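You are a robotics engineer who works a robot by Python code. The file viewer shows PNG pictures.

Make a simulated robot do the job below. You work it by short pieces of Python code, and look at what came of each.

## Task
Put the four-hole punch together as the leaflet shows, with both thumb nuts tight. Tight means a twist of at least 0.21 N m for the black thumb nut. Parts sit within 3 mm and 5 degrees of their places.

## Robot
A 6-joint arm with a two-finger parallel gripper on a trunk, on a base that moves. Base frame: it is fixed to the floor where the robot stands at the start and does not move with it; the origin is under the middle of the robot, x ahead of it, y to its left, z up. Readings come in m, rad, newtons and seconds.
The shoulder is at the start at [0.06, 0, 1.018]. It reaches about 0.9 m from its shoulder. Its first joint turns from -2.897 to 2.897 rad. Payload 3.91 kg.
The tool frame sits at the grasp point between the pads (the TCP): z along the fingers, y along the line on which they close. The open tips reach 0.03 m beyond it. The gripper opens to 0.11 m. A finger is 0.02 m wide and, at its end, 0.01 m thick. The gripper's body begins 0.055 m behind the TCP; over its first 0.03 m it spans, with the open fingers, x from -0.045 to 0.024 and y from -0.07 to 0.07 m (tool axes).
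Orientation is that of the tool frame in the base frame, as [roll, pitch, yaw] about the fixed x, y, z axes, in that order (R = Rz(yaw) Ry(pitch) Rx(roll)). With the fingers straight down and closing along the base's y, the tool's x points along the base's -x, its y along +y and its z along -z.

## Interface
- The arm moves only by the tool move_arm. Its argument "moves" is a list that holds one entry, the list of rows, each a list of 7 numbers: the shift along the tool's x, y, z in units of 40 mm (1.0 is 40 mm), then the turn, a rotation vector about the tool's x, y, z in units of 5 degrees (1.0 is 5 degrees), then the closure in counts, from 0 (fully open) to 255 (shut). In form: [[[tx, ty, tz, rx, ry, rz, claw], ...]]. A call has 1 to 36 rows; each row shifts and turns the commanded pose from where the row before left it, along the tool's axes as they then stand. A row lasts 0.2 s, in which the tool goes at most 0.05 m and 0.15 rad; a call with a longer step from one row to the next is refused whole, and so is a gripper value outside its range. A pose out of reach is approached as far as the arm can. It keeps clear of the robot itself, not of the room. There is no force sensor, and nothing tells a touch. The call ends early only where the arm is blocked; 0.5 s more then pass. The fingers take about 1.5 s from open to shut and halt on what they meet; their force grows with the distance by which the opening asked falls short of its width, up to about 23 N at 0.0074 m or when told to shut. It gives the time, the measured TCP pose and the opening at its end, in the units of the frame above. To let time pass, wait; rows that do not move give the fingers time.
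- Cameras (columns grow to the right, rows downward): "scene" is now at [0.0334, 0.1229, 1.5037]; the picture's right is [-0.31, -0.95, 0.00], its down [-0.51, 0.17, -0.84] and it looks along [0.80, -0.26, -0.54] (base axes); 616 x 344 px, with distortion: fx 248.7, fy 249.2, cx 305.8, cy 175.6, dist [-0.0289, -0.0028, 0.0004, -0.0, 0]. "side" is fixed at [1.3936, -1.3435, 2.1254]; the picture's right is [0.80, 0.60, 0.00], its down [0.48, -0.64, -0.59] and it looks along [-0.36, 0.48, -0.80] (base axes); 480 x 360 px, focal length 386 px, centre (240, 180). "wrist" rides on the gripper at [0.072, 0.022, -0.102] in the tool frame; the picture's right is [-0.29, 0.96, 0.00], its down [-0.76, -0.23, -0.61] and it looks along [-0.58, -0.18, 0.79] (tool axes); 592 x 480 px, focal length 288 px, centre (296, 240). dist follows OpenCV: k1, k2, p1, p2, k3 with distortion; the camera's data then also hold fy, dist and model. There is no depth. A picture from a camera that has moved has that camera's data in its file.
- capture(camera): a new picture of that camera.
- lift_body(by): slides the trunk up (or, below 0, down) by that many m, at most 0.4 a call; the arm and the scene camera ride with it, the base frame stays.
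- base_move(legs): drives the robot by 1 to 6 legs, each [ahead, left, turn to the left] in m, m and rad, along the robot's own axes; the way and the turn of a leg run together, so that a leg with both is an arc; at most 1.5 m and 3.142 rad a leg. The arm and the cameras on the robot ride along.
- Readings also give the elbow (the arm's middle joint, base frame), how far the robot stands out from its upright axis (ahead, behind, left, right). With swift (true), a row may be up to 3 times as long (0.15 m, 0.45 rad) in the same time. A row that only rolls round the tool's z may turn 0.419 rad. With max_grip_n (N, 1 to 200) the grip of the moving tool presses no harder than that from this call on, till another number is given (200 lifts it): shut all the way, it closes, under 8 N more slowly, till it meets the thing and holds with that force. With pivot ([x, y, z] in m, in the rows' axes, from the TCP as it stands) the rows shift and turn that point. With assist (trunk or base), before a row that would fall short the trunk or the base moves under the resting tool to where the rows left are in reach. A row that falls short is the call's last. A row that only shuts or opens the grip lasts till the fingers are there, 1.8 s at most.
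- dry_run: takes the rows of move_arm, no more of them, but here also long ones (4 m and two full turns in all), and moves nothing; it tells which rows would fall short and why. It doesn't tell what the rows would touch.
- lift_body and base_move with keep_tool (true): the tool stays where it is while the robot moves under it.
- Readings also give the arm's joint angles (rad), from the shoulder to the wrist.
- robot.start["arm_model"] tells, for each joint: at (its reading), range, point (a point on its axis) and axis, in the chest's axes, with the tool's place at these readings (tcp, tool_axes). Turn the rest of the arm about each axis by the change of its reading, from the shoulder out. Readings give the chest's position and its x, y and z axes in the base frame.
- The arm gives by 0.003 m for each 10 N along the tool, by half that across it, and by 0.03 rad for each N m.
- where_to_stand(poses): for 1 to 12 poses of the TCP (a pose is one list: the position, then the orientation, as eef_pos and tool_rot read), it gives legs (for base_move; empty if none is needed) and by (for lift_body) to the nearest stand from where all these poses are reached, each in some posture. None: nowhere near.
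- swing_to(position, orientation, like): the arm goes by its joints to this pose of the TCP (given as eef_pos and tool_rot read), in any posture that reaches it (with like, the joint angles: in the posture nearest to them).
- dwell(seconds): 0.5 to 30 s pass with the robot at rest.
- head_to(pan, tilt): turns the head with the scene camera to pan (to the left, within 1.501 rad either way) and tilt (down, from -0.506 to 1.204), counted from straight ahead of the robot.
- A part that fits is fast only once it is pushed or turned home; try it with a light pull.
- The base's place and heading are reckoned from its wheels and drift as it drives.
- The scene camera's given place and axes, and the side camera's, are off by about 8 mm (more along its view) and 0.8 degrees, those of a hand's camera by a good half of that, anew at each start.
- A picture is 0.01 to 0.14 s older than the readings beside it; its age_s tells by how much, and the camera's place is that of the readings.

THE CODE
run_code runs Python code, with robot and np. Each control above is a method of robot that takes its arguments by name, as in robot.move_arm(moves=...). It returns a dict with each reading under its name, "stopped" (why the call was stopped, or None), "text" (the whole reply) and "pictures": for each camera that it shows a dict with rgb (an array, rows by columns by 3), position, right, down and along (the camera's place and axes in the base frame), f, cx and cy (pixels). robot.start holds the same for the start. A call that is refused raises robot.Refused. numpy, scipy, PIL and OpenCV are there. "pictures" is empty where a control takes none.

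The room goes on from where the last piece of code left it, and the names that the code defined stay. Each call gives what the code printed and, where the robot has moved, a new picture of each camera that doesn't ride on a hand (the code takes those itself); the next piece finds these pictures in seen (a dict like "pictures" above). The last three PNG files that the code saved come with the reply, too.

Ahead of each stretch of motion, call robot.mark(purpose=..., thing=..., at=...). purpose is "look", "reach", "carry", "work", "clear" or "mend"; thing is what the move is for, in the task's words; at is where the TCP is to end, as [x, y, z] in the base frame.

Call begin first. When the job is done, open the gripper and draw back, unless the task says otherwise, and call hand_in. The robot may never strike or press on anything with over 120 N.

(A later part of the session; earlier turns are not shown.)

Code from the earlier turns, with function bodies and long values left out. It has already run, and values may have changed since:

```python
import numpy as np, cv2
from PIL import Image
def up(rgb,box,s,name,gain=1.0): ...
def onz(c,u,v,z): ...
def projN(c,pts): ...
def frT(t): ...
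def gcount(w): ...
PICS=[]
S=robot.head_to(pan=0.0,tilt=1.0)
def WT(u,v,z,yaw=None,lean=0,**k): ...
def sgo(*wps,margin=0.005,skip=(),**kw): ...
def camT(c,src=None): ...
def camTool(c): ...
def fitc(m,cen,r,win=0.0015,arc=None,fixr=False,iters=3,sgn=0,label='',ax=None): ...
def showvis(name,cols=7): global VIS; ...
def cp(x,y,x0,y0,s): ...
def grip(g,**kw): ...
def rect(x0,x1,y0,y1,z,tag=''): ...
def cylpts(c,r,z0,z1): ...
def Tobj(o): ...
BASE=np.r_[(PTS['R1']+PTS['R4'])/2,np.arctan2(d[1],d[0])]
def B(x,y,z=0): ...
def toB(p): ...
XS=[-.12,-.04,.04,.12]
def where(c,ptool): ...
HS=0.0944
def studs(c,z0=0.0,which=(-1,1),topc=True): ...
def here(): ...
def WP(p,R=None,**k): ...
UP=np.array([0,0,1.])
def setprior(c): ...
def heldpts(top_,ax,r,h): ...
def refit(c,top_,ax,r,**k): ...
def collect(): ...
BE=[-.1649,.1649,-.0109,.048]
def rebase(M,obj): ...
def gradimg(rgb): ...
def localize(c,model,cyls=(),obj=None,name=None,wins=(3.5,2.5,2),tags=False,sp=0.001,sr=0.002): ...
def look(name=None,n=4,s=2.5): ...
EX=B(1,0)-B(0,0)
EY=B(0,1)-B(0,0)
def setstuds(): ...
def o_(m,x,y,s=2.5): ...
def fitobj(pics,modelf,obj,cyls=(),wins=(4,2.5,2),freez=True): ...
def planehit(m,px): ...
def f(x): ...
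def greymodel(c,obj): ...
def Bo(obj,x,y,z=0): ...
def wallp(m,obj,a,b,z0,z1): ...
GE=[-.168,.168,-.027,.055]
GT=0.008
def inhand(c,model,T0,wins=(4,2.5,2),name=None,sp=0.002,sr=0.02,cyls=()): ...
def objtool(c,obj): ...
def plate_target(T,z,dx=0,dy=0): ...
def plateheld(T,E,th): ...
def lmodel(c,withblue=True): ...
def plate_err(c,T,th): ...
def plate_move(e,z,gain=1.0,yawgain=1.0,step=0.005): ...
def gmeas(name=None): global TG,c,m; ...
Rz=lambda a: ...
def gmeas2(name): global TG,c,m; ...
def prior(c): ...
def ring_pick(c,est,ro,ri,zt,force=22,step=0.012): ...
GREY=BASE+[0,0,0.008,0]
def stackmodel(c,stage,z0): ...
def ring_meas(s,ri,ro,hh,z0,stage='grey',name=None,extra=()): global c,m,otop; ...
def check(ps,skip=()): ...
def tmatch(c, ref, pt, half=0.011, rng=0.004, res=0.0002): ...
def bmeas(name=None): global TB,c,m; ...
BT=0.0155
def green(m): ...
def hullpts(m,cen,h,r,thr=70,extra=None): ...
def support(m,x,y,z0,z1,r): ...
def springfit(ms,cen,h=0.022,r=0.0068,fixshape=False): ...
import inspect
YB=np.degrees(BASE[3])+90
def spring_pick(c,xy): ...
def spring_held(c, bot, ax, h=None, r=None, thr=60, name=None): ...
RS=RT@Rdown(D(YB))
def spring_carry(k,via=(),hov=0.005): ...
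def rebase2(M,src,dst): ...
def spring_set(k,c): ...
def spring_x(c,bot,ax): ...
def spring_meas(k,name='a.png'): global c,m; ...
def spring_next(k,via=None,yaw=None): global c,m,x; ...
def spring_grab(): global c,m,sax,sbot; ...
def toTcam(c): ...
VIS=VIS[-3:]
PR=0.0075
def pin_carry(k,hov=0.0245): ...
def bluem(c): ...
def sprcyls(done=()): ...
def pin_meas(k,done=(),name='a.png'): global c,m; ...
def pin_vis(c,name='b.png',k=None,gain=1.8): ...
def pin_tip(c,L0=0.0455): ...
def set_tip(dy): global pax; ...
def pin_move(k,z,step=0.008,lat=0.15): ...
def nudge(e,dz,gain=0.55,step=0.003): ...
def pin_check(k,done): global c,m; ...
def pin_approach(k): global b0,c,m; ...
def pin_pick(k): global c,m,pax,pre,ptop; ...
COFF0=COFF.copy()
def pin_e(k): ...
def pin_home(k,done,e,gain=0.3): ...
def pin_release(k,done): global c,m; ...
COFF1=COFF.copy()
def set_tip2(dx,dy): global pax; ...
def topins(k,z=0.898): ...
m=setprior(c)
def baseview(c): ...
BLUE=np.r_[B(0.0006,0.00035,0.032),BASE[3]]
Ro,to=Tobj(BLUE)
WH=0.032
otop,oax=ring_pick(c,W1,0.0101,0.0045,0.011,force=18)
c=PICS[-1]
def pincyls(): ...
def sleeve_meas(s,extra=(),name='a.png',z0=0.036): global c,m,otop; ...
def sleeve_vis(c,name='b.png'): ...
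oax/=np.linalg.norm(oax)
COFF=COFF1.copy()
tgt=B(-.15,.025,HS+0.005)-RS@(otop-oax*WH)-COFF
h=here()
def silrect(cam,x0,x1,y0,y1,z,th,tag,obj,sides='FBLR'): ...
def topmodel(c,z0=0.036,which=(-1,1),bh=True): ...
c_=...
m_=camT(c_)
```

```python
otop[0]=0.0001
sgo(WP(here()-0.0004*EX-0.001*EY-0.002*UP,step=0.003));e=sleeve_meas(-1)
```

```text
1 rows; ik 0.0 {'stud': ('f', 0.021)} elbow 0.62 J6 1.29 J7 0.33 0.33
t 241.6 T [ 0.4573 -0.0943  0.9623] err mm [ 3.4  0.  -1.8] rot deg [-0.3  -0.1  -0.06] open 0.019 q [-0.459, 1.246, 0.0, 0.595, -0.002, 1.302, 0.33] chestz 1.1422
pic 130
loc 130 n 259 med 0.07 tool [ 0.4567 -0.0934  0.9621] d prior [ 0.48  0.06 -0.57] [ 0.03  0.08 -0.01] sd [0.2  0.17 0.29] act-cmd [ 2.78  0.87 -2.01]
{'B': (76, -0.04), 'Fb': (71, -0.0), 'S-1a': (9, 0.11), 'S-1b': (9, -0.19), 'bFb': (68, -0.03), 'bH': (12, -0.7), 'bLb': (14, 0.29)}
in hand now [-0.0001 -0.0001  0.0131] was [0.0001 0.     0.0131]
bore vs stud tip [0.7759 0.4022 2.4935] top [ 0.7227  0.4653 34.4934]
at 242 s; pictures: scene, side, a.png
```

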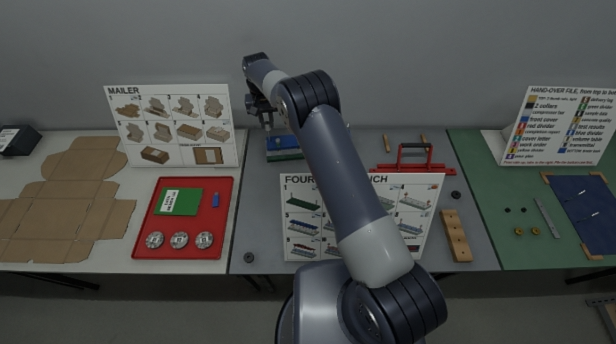

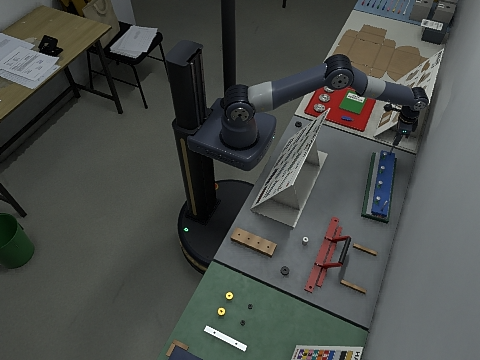

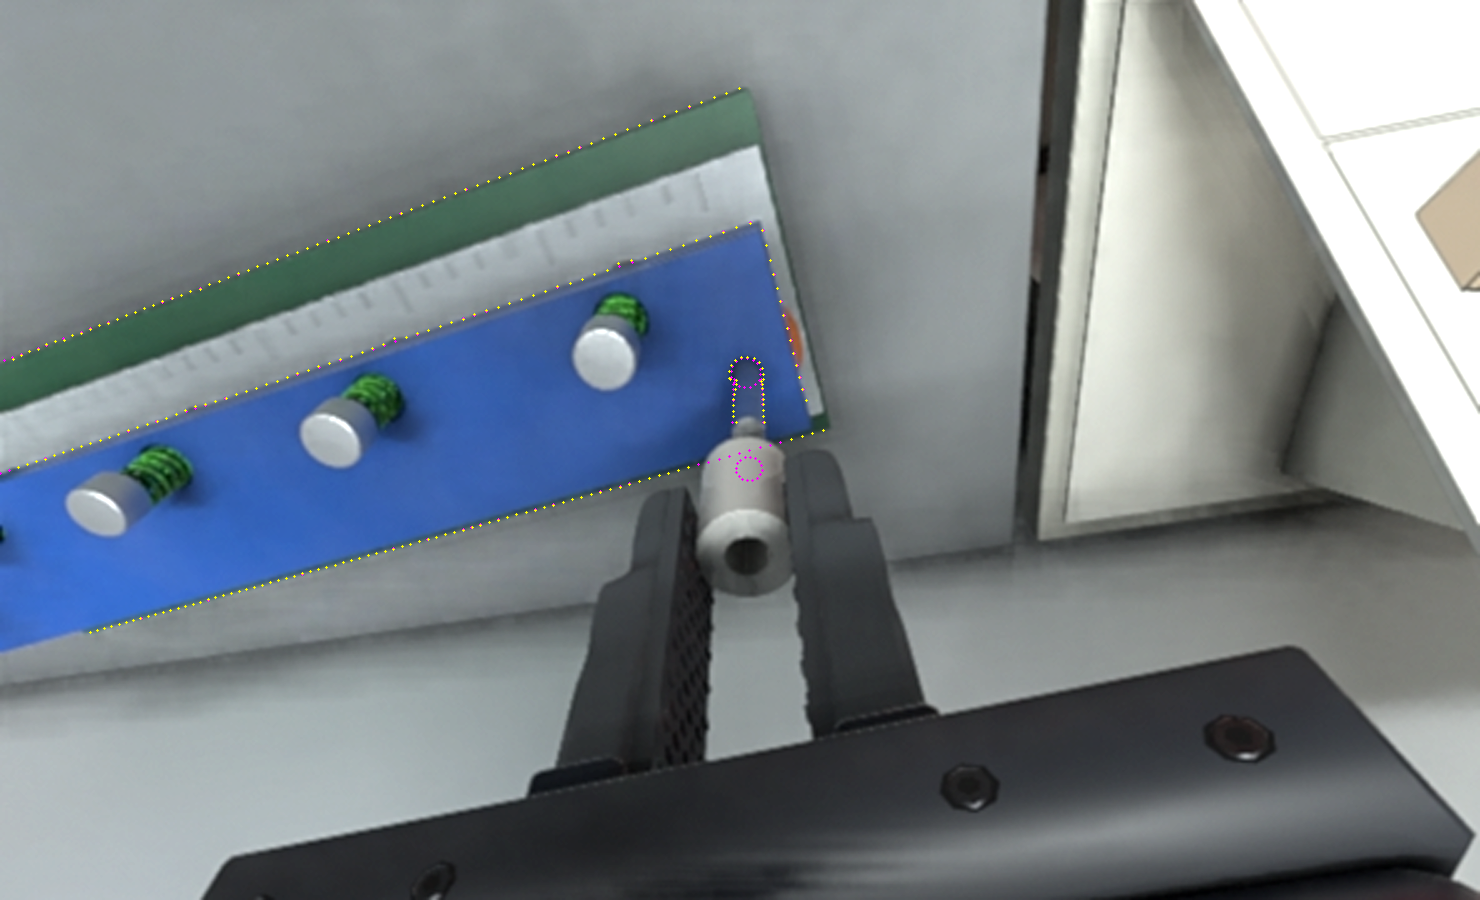

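```python
h=here();d=-0.00035*EX-0.0001*EY
sgo(WP(h+d-0.001*UP,step=0.002,r=0.0005),WP(h+d-0.014*UP,step=0.003),skip=('stud',));e=sleeve_meas(-1);sleeve_vis(c)
```

```text
6 rows; ik 0.0 {} elbow 0.62 J6 1.26 J7 0.33 0.33
t 243.4 T [ 0.4558 -0.0932  0.9474] err mm [ 2.   0.8 -2.7] rot deg [-0.3  -0.1  -0.06] open 0.019 q [-0.461, 1.267, 0.0, 0.599, -0.002, 1.276, 0.332] chestz 1.1422
pic 131
loc 131 n 233 med 0.08 tool [ 0.4562 -0.0925  0.9474] d prior [ 0.79  0.51 -0.83] [ 0.04  0.02 -0.02] sd [0.18 0.17 0.32] act-cmd [ 2.42  1.5  -2.75]
{'B': (66, -0.06), 'Fb': (67, -0.0), 'S-1a': (5, 0.35), 'S-1b': (5, -0.13), 'bFb': (64, -0.01), 'bH': (12, -0.66), 'bLb': (14, 0.23)}
in hand now [-0.     -0.0001  0.0131] was [0.0001 0.     0.0131]
bore vs stud tip [ -0.2557   0.0062 -12.2469] top [-0.306   0.0874 19.753 ]
at 243 s; pictures: scene, side, a.png, b.png
```

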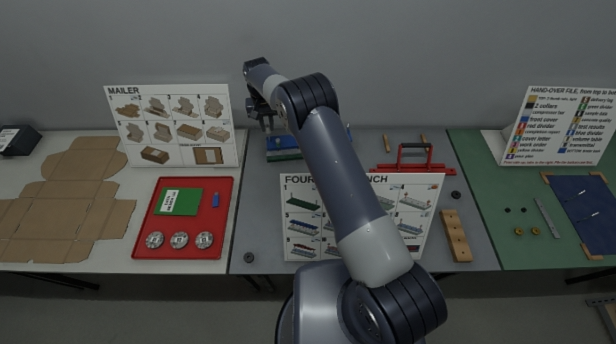

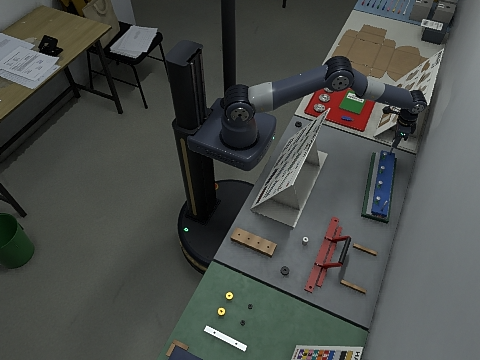

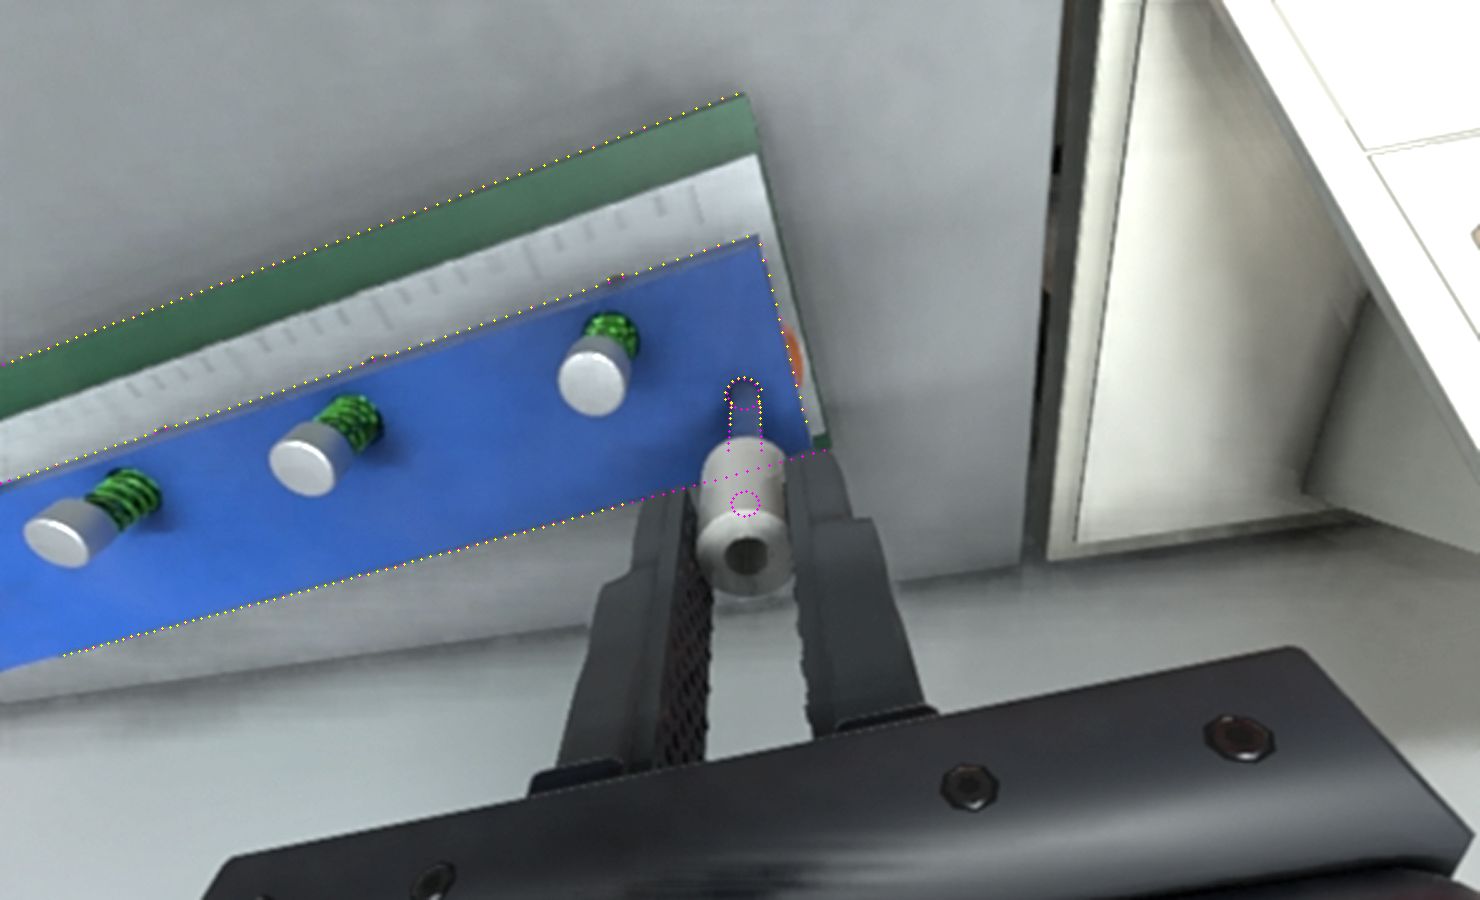

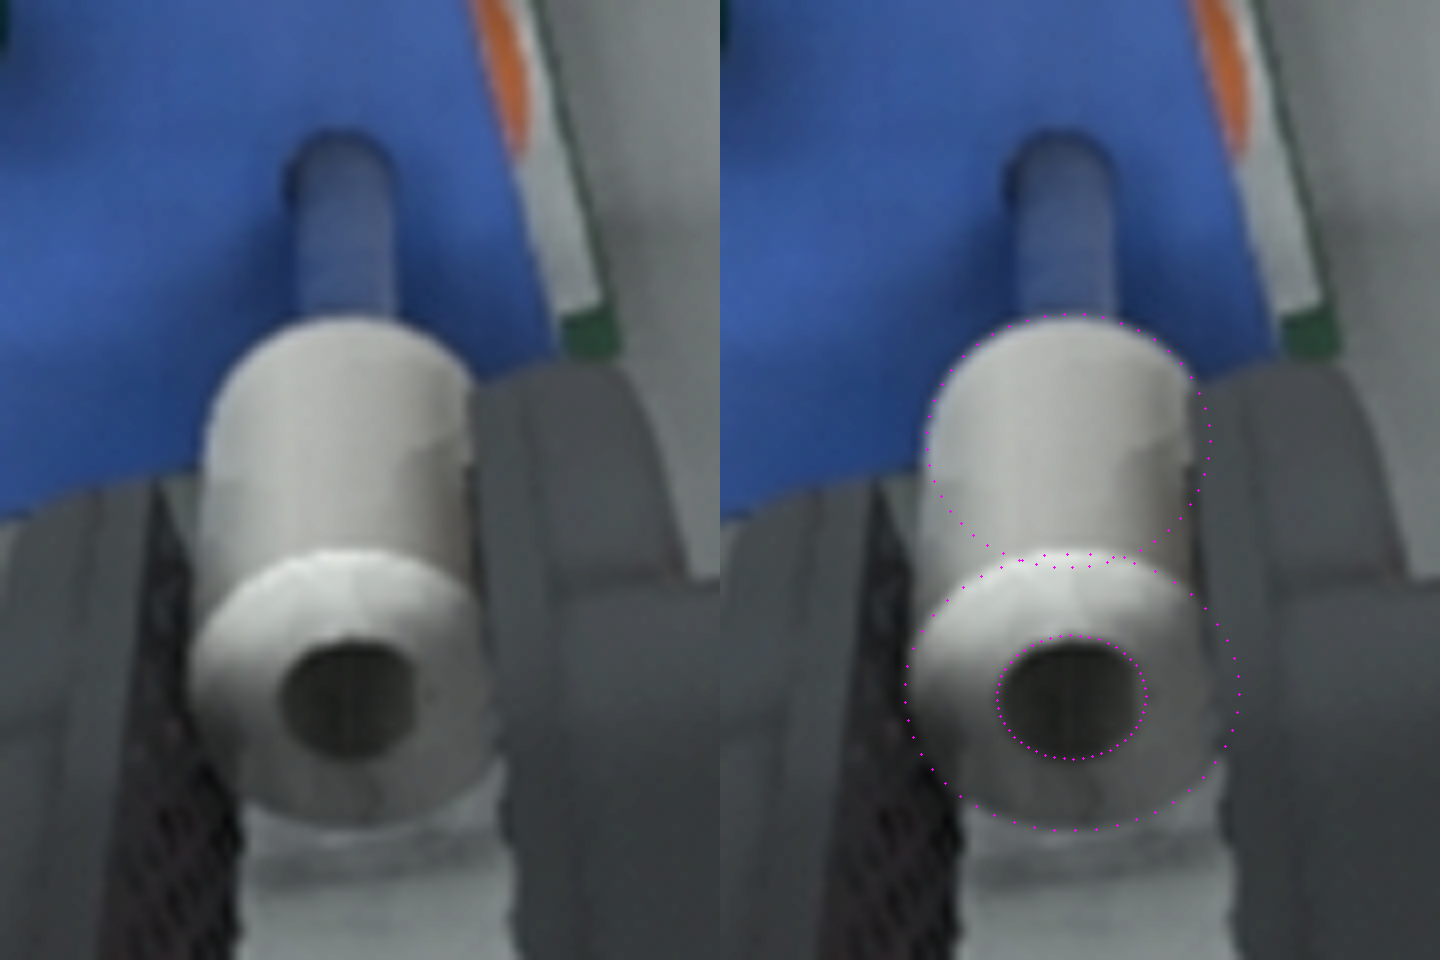

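```python
sgo(WP(here()-(e[2]+HS-0.032)*UP,step=0.007),skip=('stud',));e=sleeve_meas(-1,z0=0.066);sleeve_vis(c)
```

```text
9 rows; ik 0.0 {} elbow 0.62 J6 1.19 J7 0.33 0.33
t 245.6 T [ 0.4548 -0.0932  0.8972] err mm [ 1.   0.8 -2.8] rot deg [-0.3  -0.1  -0.06] open 0.019 q [-0.461, 1.346, 0.0, 0.593, -0.002, 1.203, 0.332] chestz 1.1422
pic 132
loc 132 n 218 med 0.06 tool [ 0.4558 -0.0923  0.8985] d prior [0.45 0.66 0.48] [0.06 0.05 0.08] sd [0.11 0.11 0.19] act-cmd [ 1.98  1.63 -1.5 ]
{'Fb': (54, 0.02), 'St-1': (14, 0.08), 'bB': (47, 0.0), 'bF': (43, -0.06), 'bFb': (51, 0.01), 'bLb': (9, 0.27)}
in hand now [ 0.0002 -0.0001  0.0131] was [0.0001 0.     0.0131]
bore vs stud tip [ -0.4643  -0.375  -61.1506] top [ -0.4963  -0.3216 -29.1507]
at 246 s; pictures: scene, side, a.png, b.png
```

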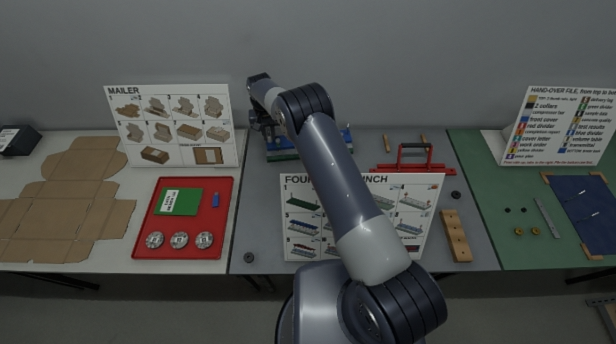

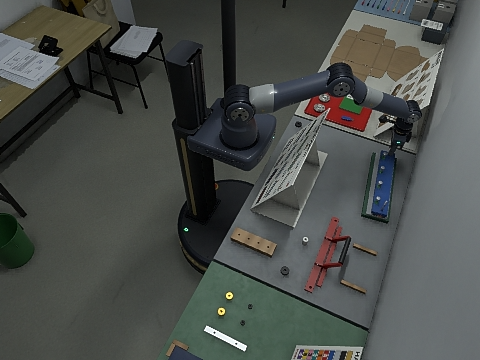

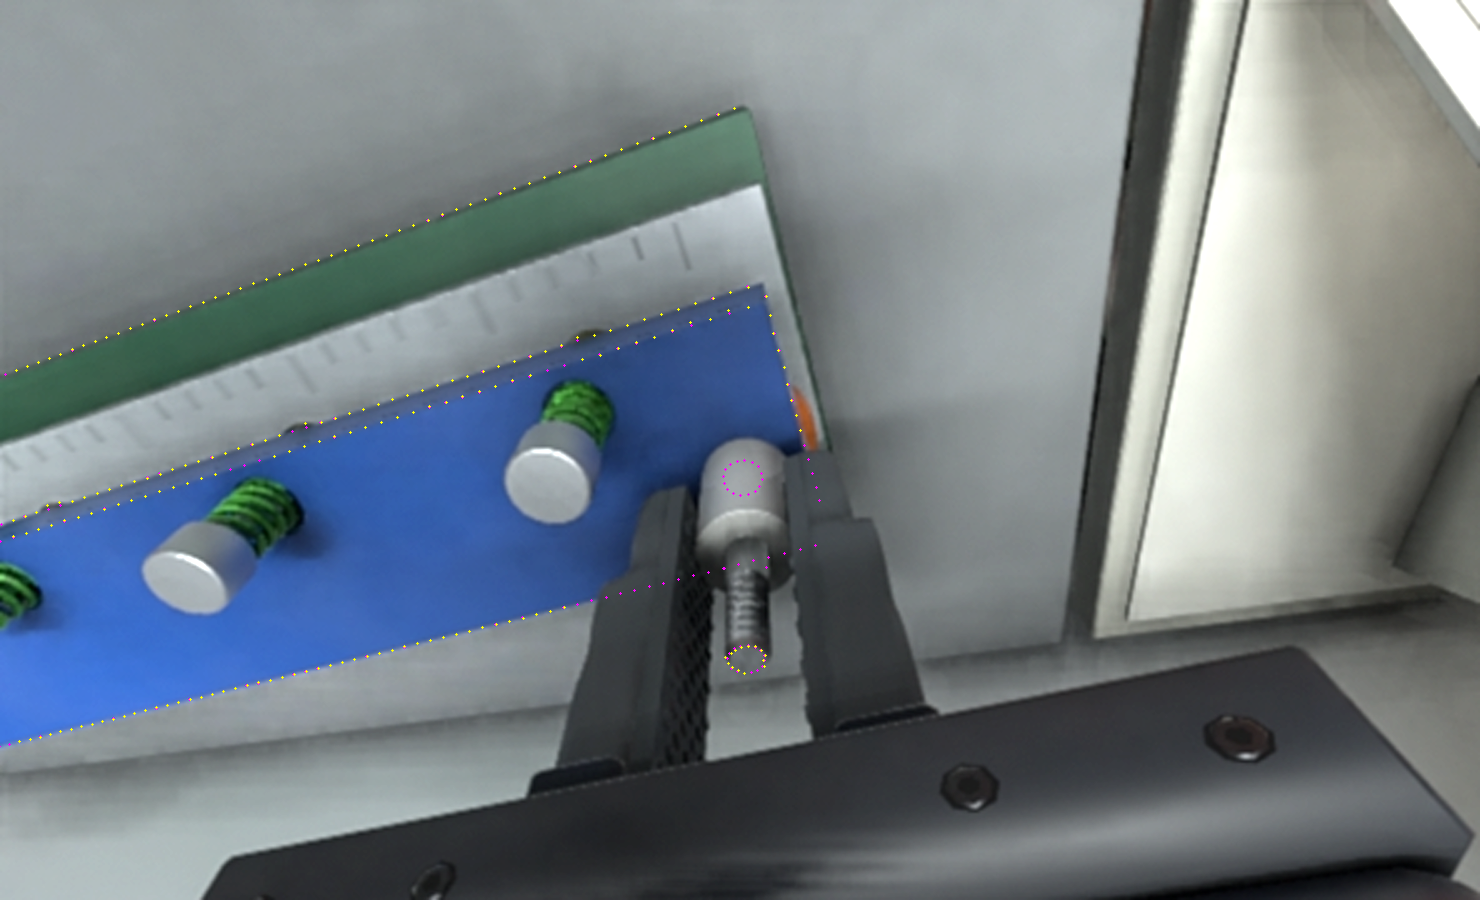

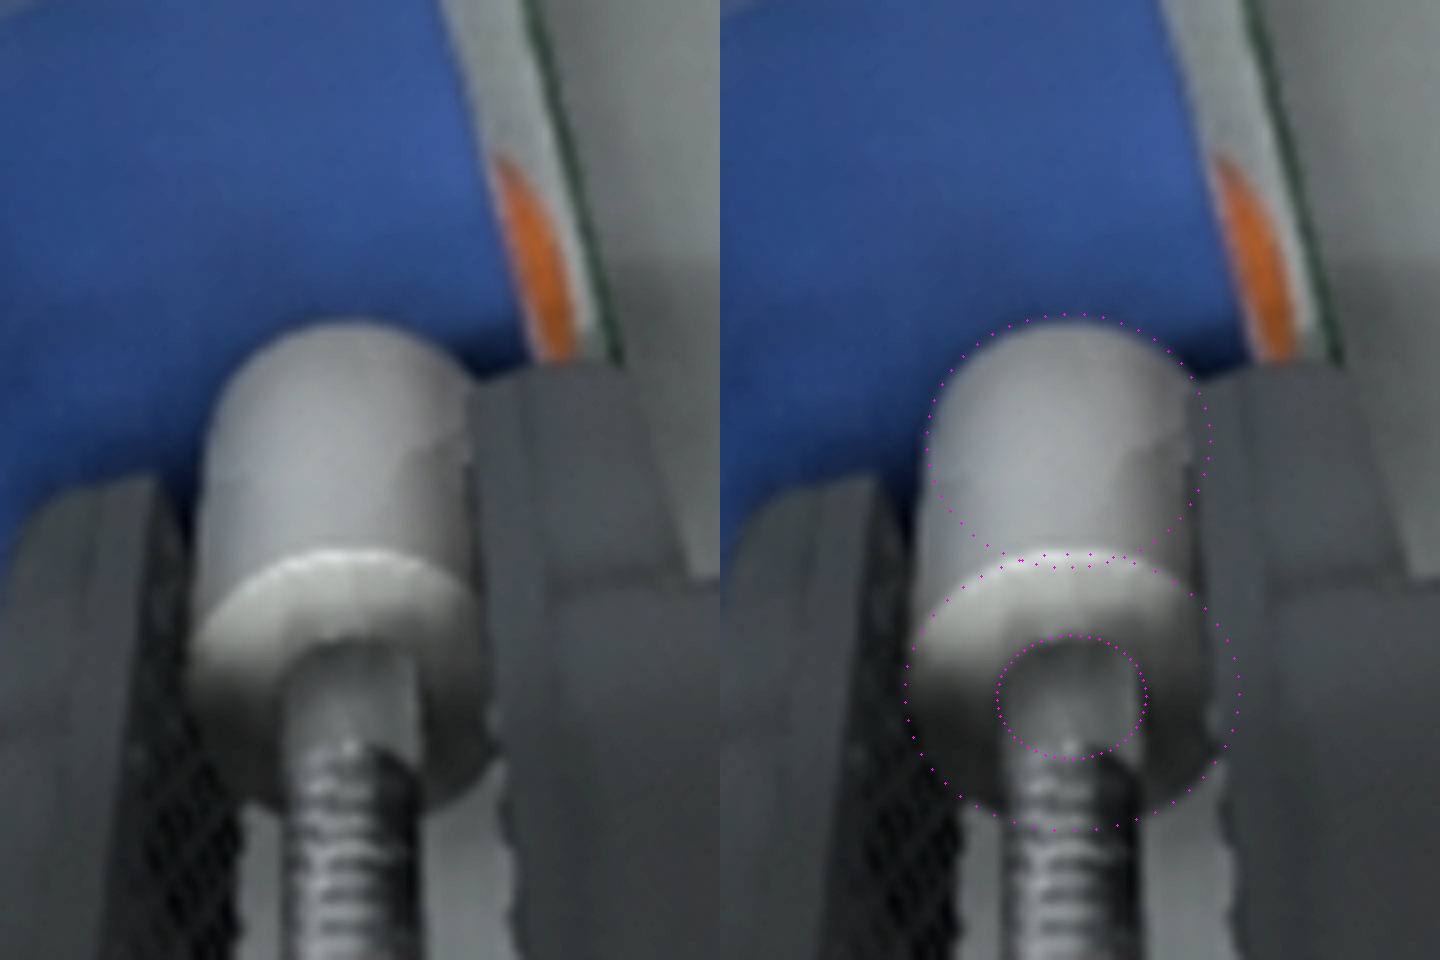

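```python
sgo(WP(here()-0.001*UP,step=0.003),skip=('stud',))
robot.mark(purpose='clear',thing='white sleeve',at=list(frT(here()+[0,0,0.055])))
grip(gcount(0.036),quiet=True)
c=look();c['ref']=prior(c);m=localize(c,topmodel(c,0.066,bh=False),pincyls()+[cylpts(B(-.15,.025)[:2],.0115,0.85,0.886)])
for z in(0.063,0.064,0.065):
    r_=fitc(m,B(-.15,.025,z),0.0101,win=.001,arc=(60,300),label='o');print(z,(toB(r_[0])-[-.15,.025,0])*1e3,r_[1])
up(c['rgb'],(240,150,370,285),6,'b.png',1.6);VIS.clear()
W2=np.array([0.272,-0.627,0.8326]);h=here();COFF=COFF0.copy()
wp=[WT(h[0],h[1],0.957,r=0.012,step=0.025),WT(0.36,-0.40,0.94,YB,r=0.08),WT(0.315,-0.60,0.915,YB,r=0.03),WT(*(W2-COFF)[:2],0.882,YB)]
robot.mark(purpose='reach',thing='white sleeve',at=list(frT(W2+[0,0,0.013])))
sgo(*wp)
c=look('a.png');m=setprior(c)
```

```text
1 rows; ik 0.0 {} elbow 0.62 J6 1.19 J7 0.33 0.33
t 246.1 T [ 0.457  -0.0926  0.8975] err mm [ 3.2  1.4 -1.5] rot deg [-0.3  -0.1  -0.06] open 0.019 q [-0.461, 1.351, 0.0, 0.586, -0.002, 1.206, 0.332] chestz 1.1422
pic 133
loc 133 n 220 med 0.08 tool [ 0.4564 -0.0931  0.8968] d prior [ 0.54 -0.21 -0.56] [ 0.01 -0.02 -0.  ] sd [0.11 0.12 0.19] act-cmd [ 2.65  0.91 -2.16]
0.063 [ 0.3273  0.9863 63.    ] 0.010313579032514517
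0.064 [ 0.1397  0.3324 64.    ] 0.010225307932346682
0.065 [-0.0478 -0.3214 65.    ] 0.010136964453551374
17 rows; ik 0.0 {'leaf': ('cam', 0.029), 'stud': ('f', 0.013)} elbow 0.62 J6 0.66 J7 -0.69 0.33
t 250.5 T [ 0.2718 -0.6273  0.8798] err mm [ 0.4  1.1 -2.2] rot deg [-0.19 -0.07 -0.06] open 0.036 q [0.548, 0.979, 0.0, 1.506, -0.005, 0.654, -0.674] chestz 1.1418
pic 134
at 250 s; pictures: scene, side, b.png, a.png
```

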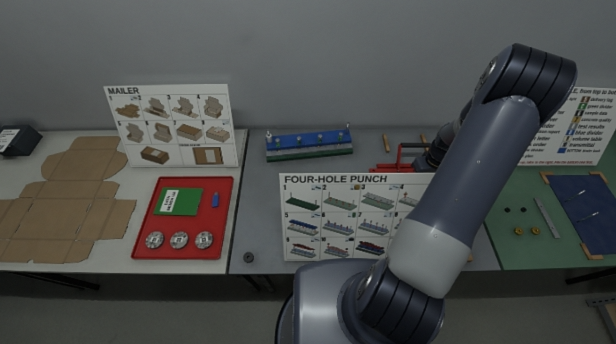

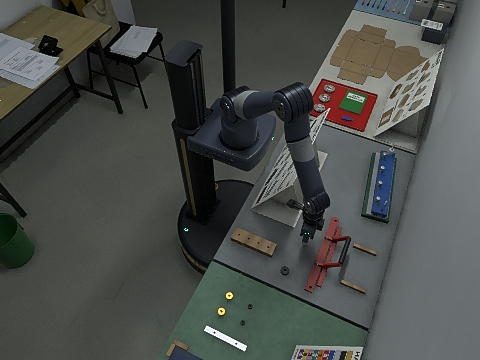

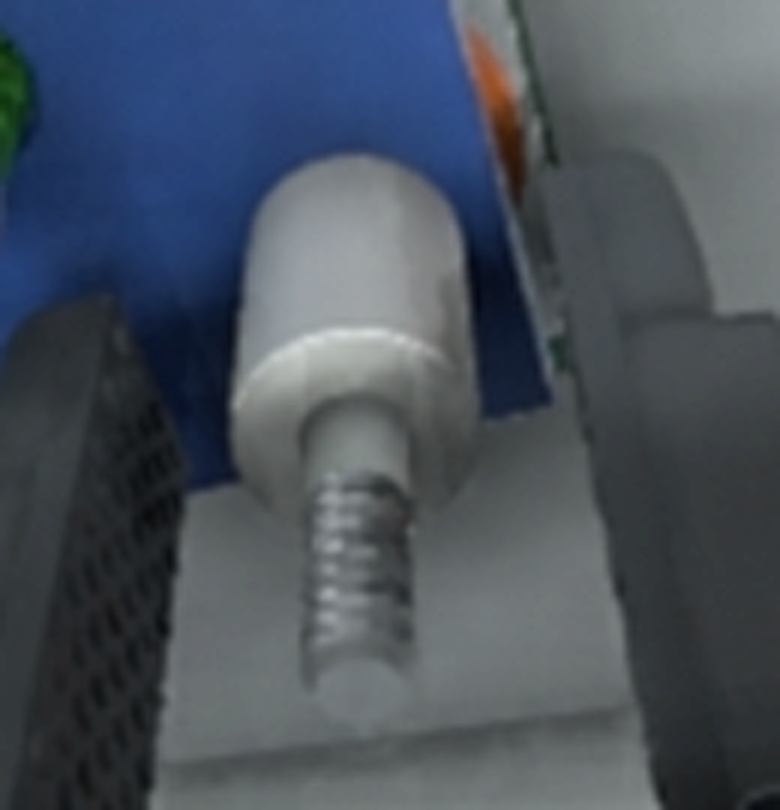

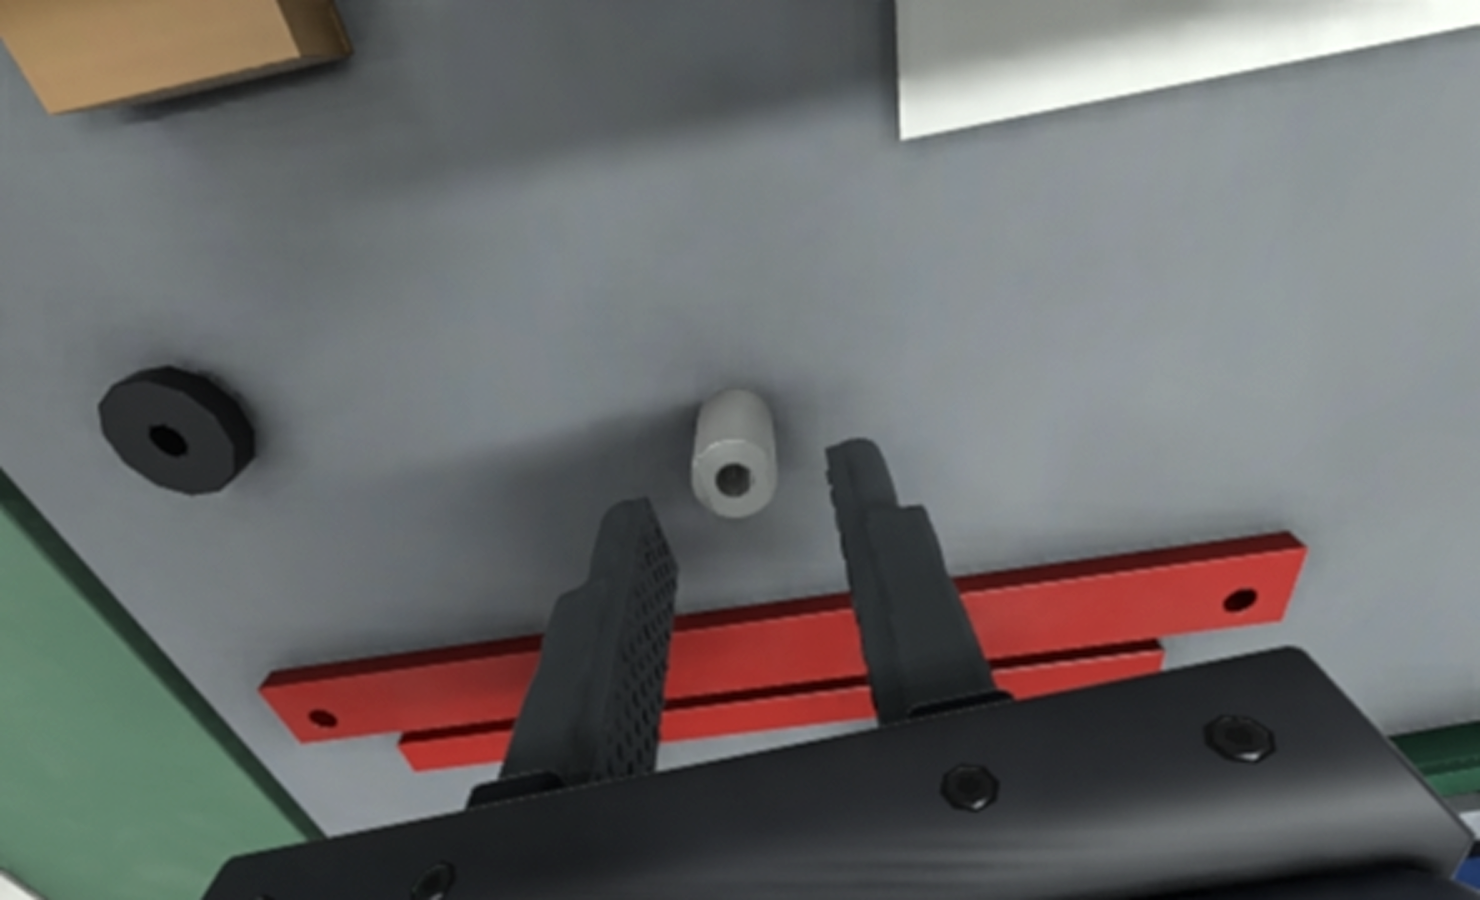

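```python
W2=onz(m,*cp(734,479,0,0,2.5),0.8326);print(W2)
otop,oax=ring_pick(c,W2,0.0101,0.0045,0.012,force=18);showvis('c.png')
assert 0.018<S['opening']<0.0205 and abs(otop[1])<0.0006
otop[1]=0;oax=(oax+np.array([0,0,-1.]))/2;oax/=np.linalg.norm(oax)
COFF=np.array([0.0021,0.0014,-0.0015])
tgt=B(.15,.025,HS+0.005)-RS@(otop-oax*WH)-COFF;h=here()
robot.mark(purpose='carry',thing='white sleeve',at=list(frT(tgt-[0,0,0.067])))
sgo(WT(h[0],h[1],0.895,r=0.02,step=0.03),WT(0.36,-0.53,0.975,YB,r=0.05),WT(tgt[0],tgt[1],0.978,YB,r=0.008),WP(tgt,step=0.01))
SL=[cylpts(B(s_*.15,.025)[:2],.0115,0.85,0.886) for s_ in(-1,1)]
e=sleeve_meas(1,SL[:1]);sleeve_vis(c)
```

```text
[ 0.2737 -0.6305  0.8326]
part at [ 0.2739 -0.6307  0.8326]
5 rows; ik 0.0 {'leaf': ('cam', 0.032)} elbow 1.47 J6 0.6 J7 -0.69 -0.68
t 252.0 T [ 0.2741 -0.631   0.8451] err mm [ 0.8  0.8 -0.7] rot deg [-0.34  0.01 -0.06] open 0.036 q [0.552, 1.068, 0.0, 1.468, -0.007, 0.604, -0.674] chestz 1.1418
t 253.1 T [ 0.2739 -0.6314  0.8448] err mm [ 0.6  0.3 -1. ] rot deg [-0.12  0.26 -0.06] open 0.0187 q [0.552, 1.07, 0.0, 1.466, -0.009, 0.607, -0.675] chestz 1.1418
pic 135
in hand [ 0.0012 -0.0001  0.0124] [ 0.0054 -0.0007 -1.    ] shift [-1.0464 -0.3165  0.    ]
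12 rows; ik 0.0 {'leaf': ('cam', 0.025), 'wall': ('body2', 0.037), 'stud': ('f', 0.023)} elbow 0.79 J6 0.63 J7 -0.69 -0.14
t 255.8 T [ 0.4973 -0.3906  0.9645] err mm [ 2.3  0.9 -0.9] rot deg [-0.2   0.3   0.12] open 0.0186 q [0.014, 1.154, 0.0, 0.777, -0.003, 1.215, -0.141] chestz 1.1431
pic 136
loc 136 n 169 med 0.07 tool [ 0.4978 -0.3912  0.9646] d prior [ 0.61 -0.22  0.36] [ 0.01 -0.08 -0.04] sd [0.22 0.2  0.29] act-cmd [ 2.77  0.27 -0.81]
{'B': (56, 0.01), 'Fb': (24, -0.1), 'S1a': (9, -0.03), 'S1b': (9, 0.22), 'bFb': (47, 0.05), 'bH': (12, -0.72), 'bR': (12, 0.06)}
in hand now [ 0.0011 -0.      0.0124] was [0.0012 0.     0.0124]
bore vs stud tip [1.3046 0.2722 5.6994] top [ 1.2471  0.3617 37.6992]
at 256 s; pictures: scene, side, c.png, a.png, b.png
```

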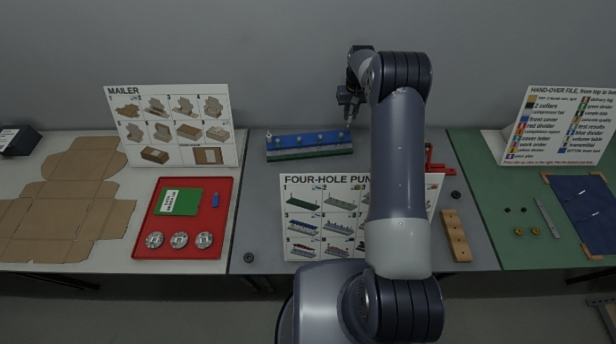

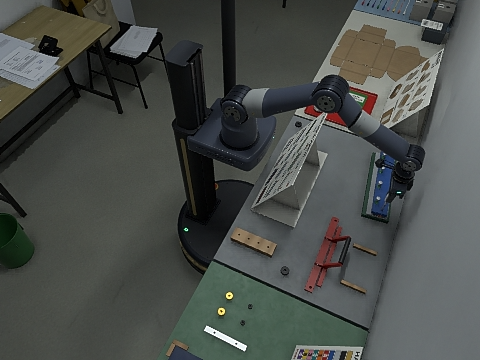

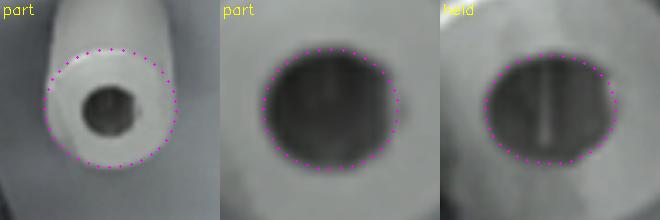

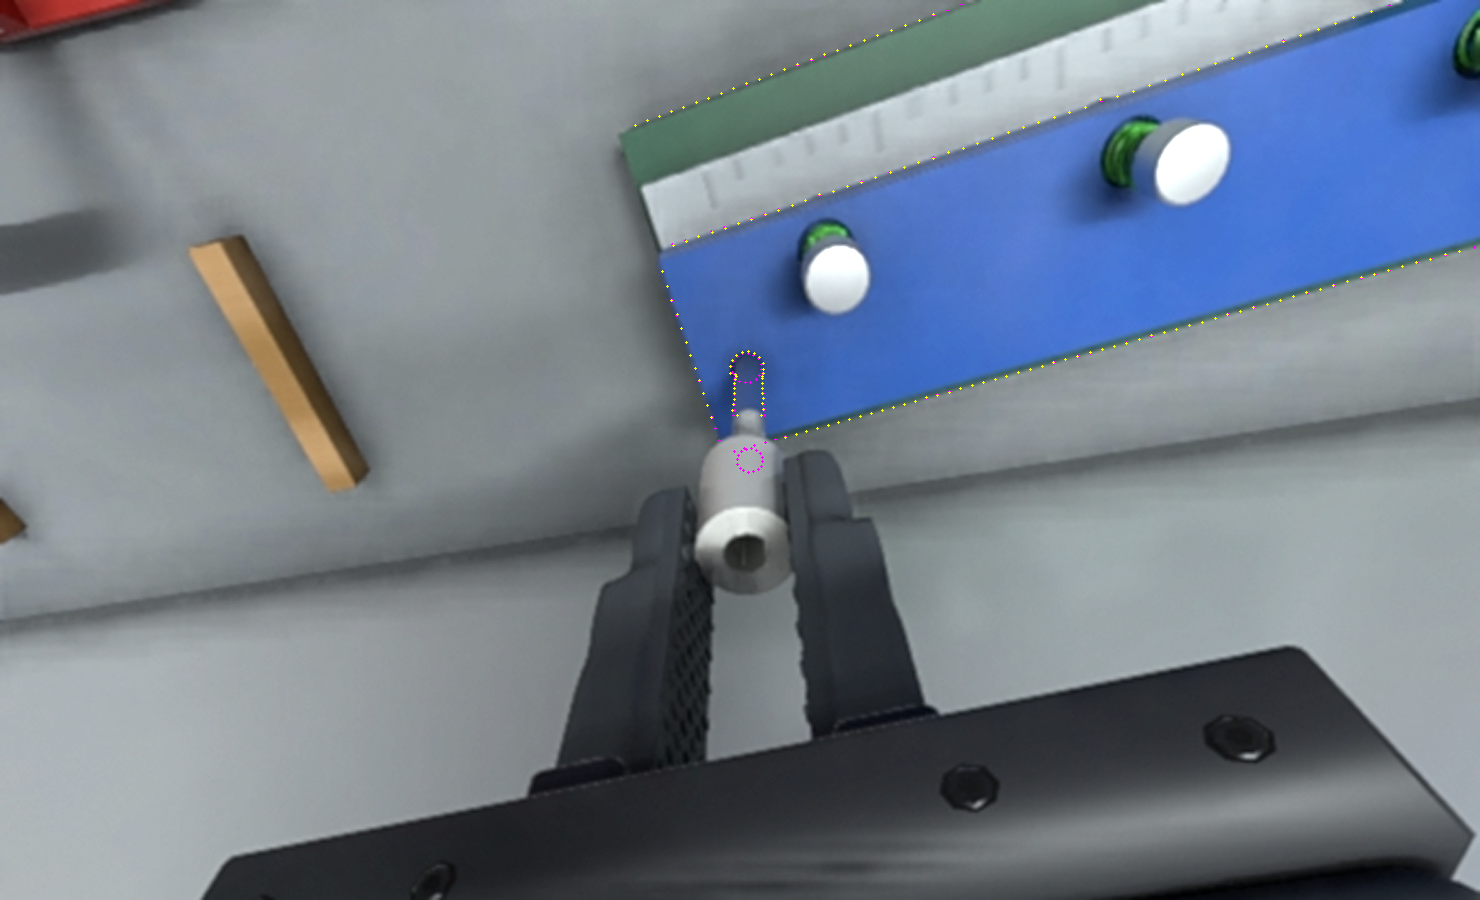

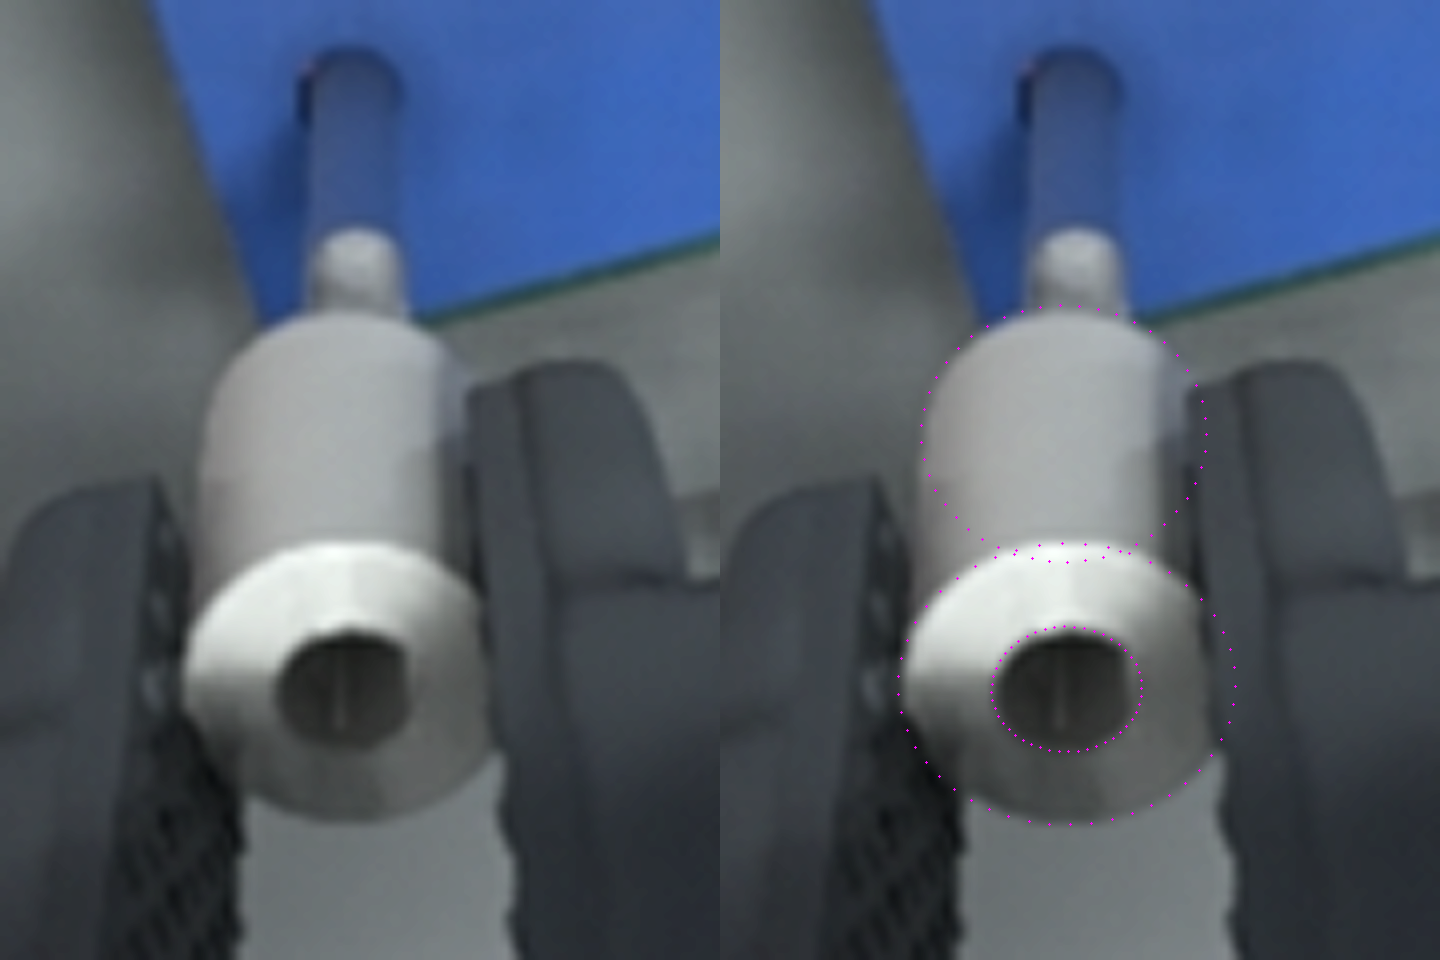

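```python
sgo(WP(here()-0.0007*EX-0.0001*EY-0.0035*UP,step=0.003));e=sleeve_meas(1,SL[:1])
if np.hypot(e[0],e[1])<0.0008:
    sgo(WP(here()-0.014*UP,step=0.003),skip=('stud',));e=sleeve_meas(1,SL[:1]);sleeve_vis(c)
```

```text
2 rows; ik 0.0 {'wall': ('body2', 0.037), 'stud': ('f', 0.019)} elbow 0.8 J6 1.19 J7 -0.14 -0.14
t 256.5 T [ 0.4962 -0.3912  0.9613] err mm [ 1.4 -0.4 -0.6] rot deg [-0.16  0.19 -0.06] open 0.0186 q [0.012, 1.155, 0.0, 0.784, -0.003, 1.206, -0.141] chestz 1.1431
pic 137
loc 137 n 168 med 0.07 tool [ 0.4968 -0.3905  0.9614] d prior [-0.02 -0.27  0.52] [-0.04 -0.02  0.08] sd [0.21 0.19 0.28] act-cmd [ 1.95  0.21 -0.55]
{'B': (55, -0.0), 'Fb': (25, -0.03), 'S1a': (8, -0.13), 'S1b': (9, 0.14), 'bFb': (47, 0.06), 'bH': (12, -0.73), 'bR': (12, 0.14)}
in hand now [ 0.0011 -0.      0.0124] was [0.0012 0.     0.0124]
bore vs stud tip [ 0.5539 -0.6142  2.4559] top [ 0.497  -0.554  34.4558]
at 257 s; pictures: scene, side, a.png
```

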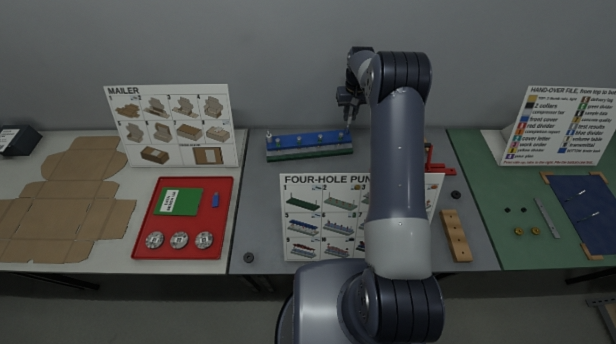

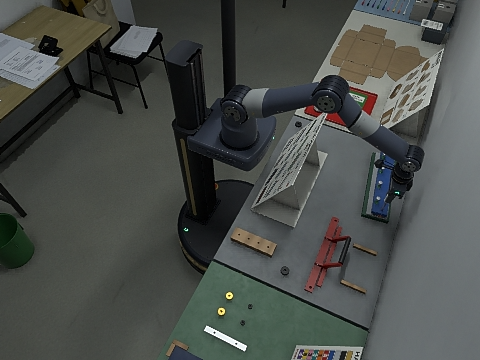

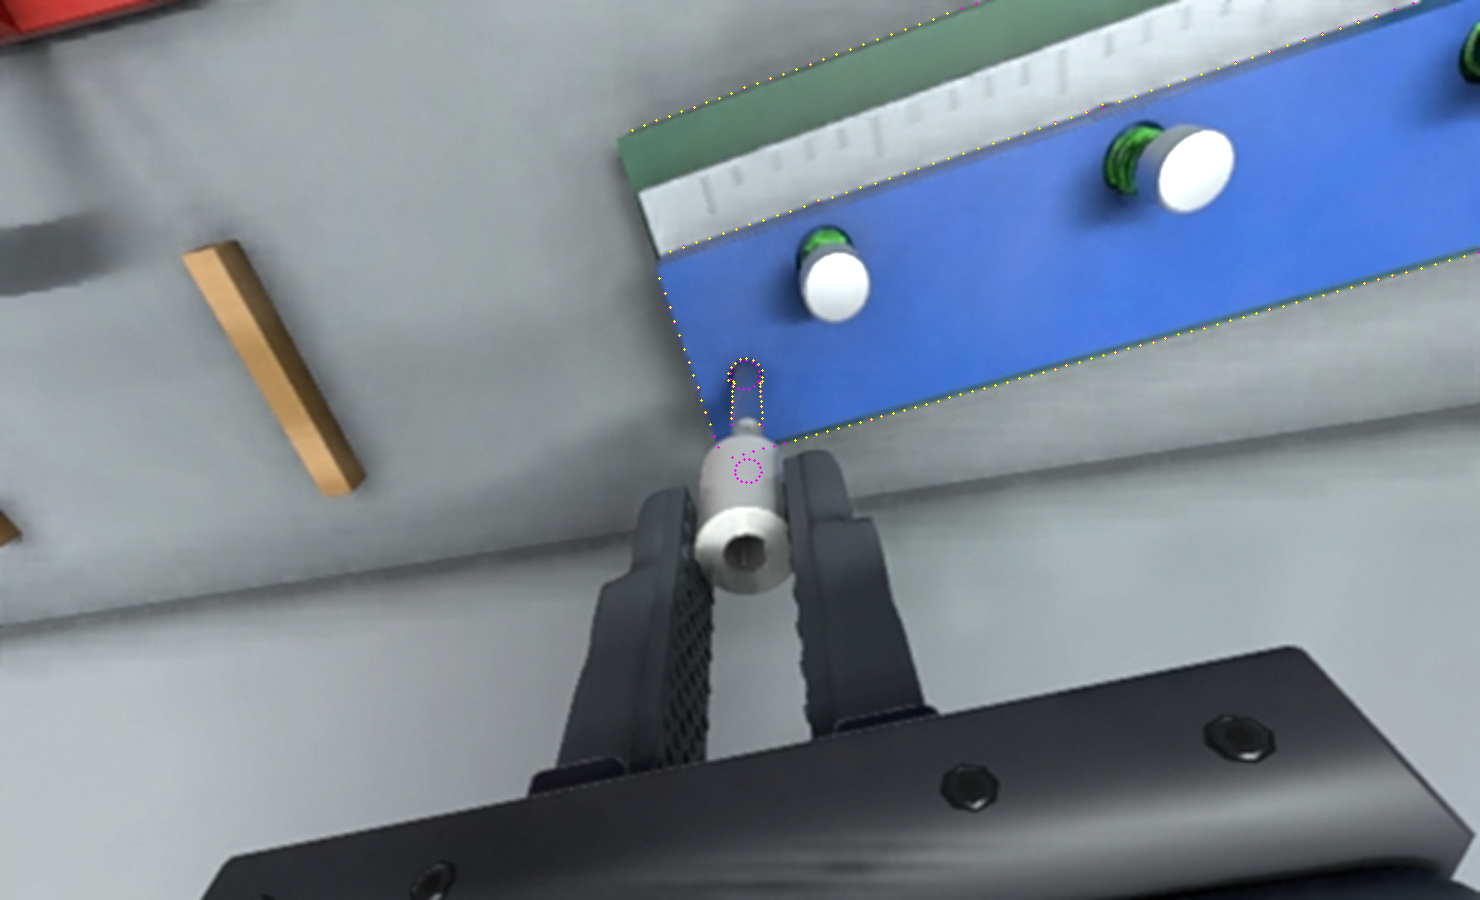

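```python
h=here();d=-0.0002*EX+0.0003*EY
sgo(WP(h+d-0.001*UP,step=0.002,r=0.0005),WP(h+d-0.014*UP,step=0.003),skip=('stud',));e=sleeve_meas(1,SL[:1]);sleeve_vis(c)
```

```text
6 rows; ik 0.0 {'wall': ('body2', 0.037)} elbow 0.8 J6 1.17 J7 -0.14 -0.14
t 258.0 T [ 0.4971 -0.3886  0.9472] err mm [ 2.   1.9 -0.7] rot deg [-0.21  0.17 -0.06] open 0.0186 q [0.009, 1.18, 0.0, 0.785, -0.003, 1.182, -0.138] chestz 1.1431
pic 138
loc 138 n 150 med 0.07 tool [ 0.4971 -0.3892  0.9464] d prior [-0.15 -0.02 -0.38] [-0.02 -0.    0.02] sd [0.19 0.19 0.28] act-cmd [ 2.03  1.3  -1.56]
{'B': (48, -0.01), 'Fb': (24, -0.04), 'S1a': (5, -0.07), 'S1b': (3, 0.15), 'bFb': (47, 0.05), 'bH': (12, -0.66), 'bR': (11, 0.04)}
in hand now [ 0.0012 -0.      0.0124] was [0.0012 0.     0.0124]
bore vs stud tip [ -0.6526  -0.1053 -12.5565] top [-0.7531 -0.0313 19.4433]
at 258 s; pictures: scene, side, a.png, b.png
```

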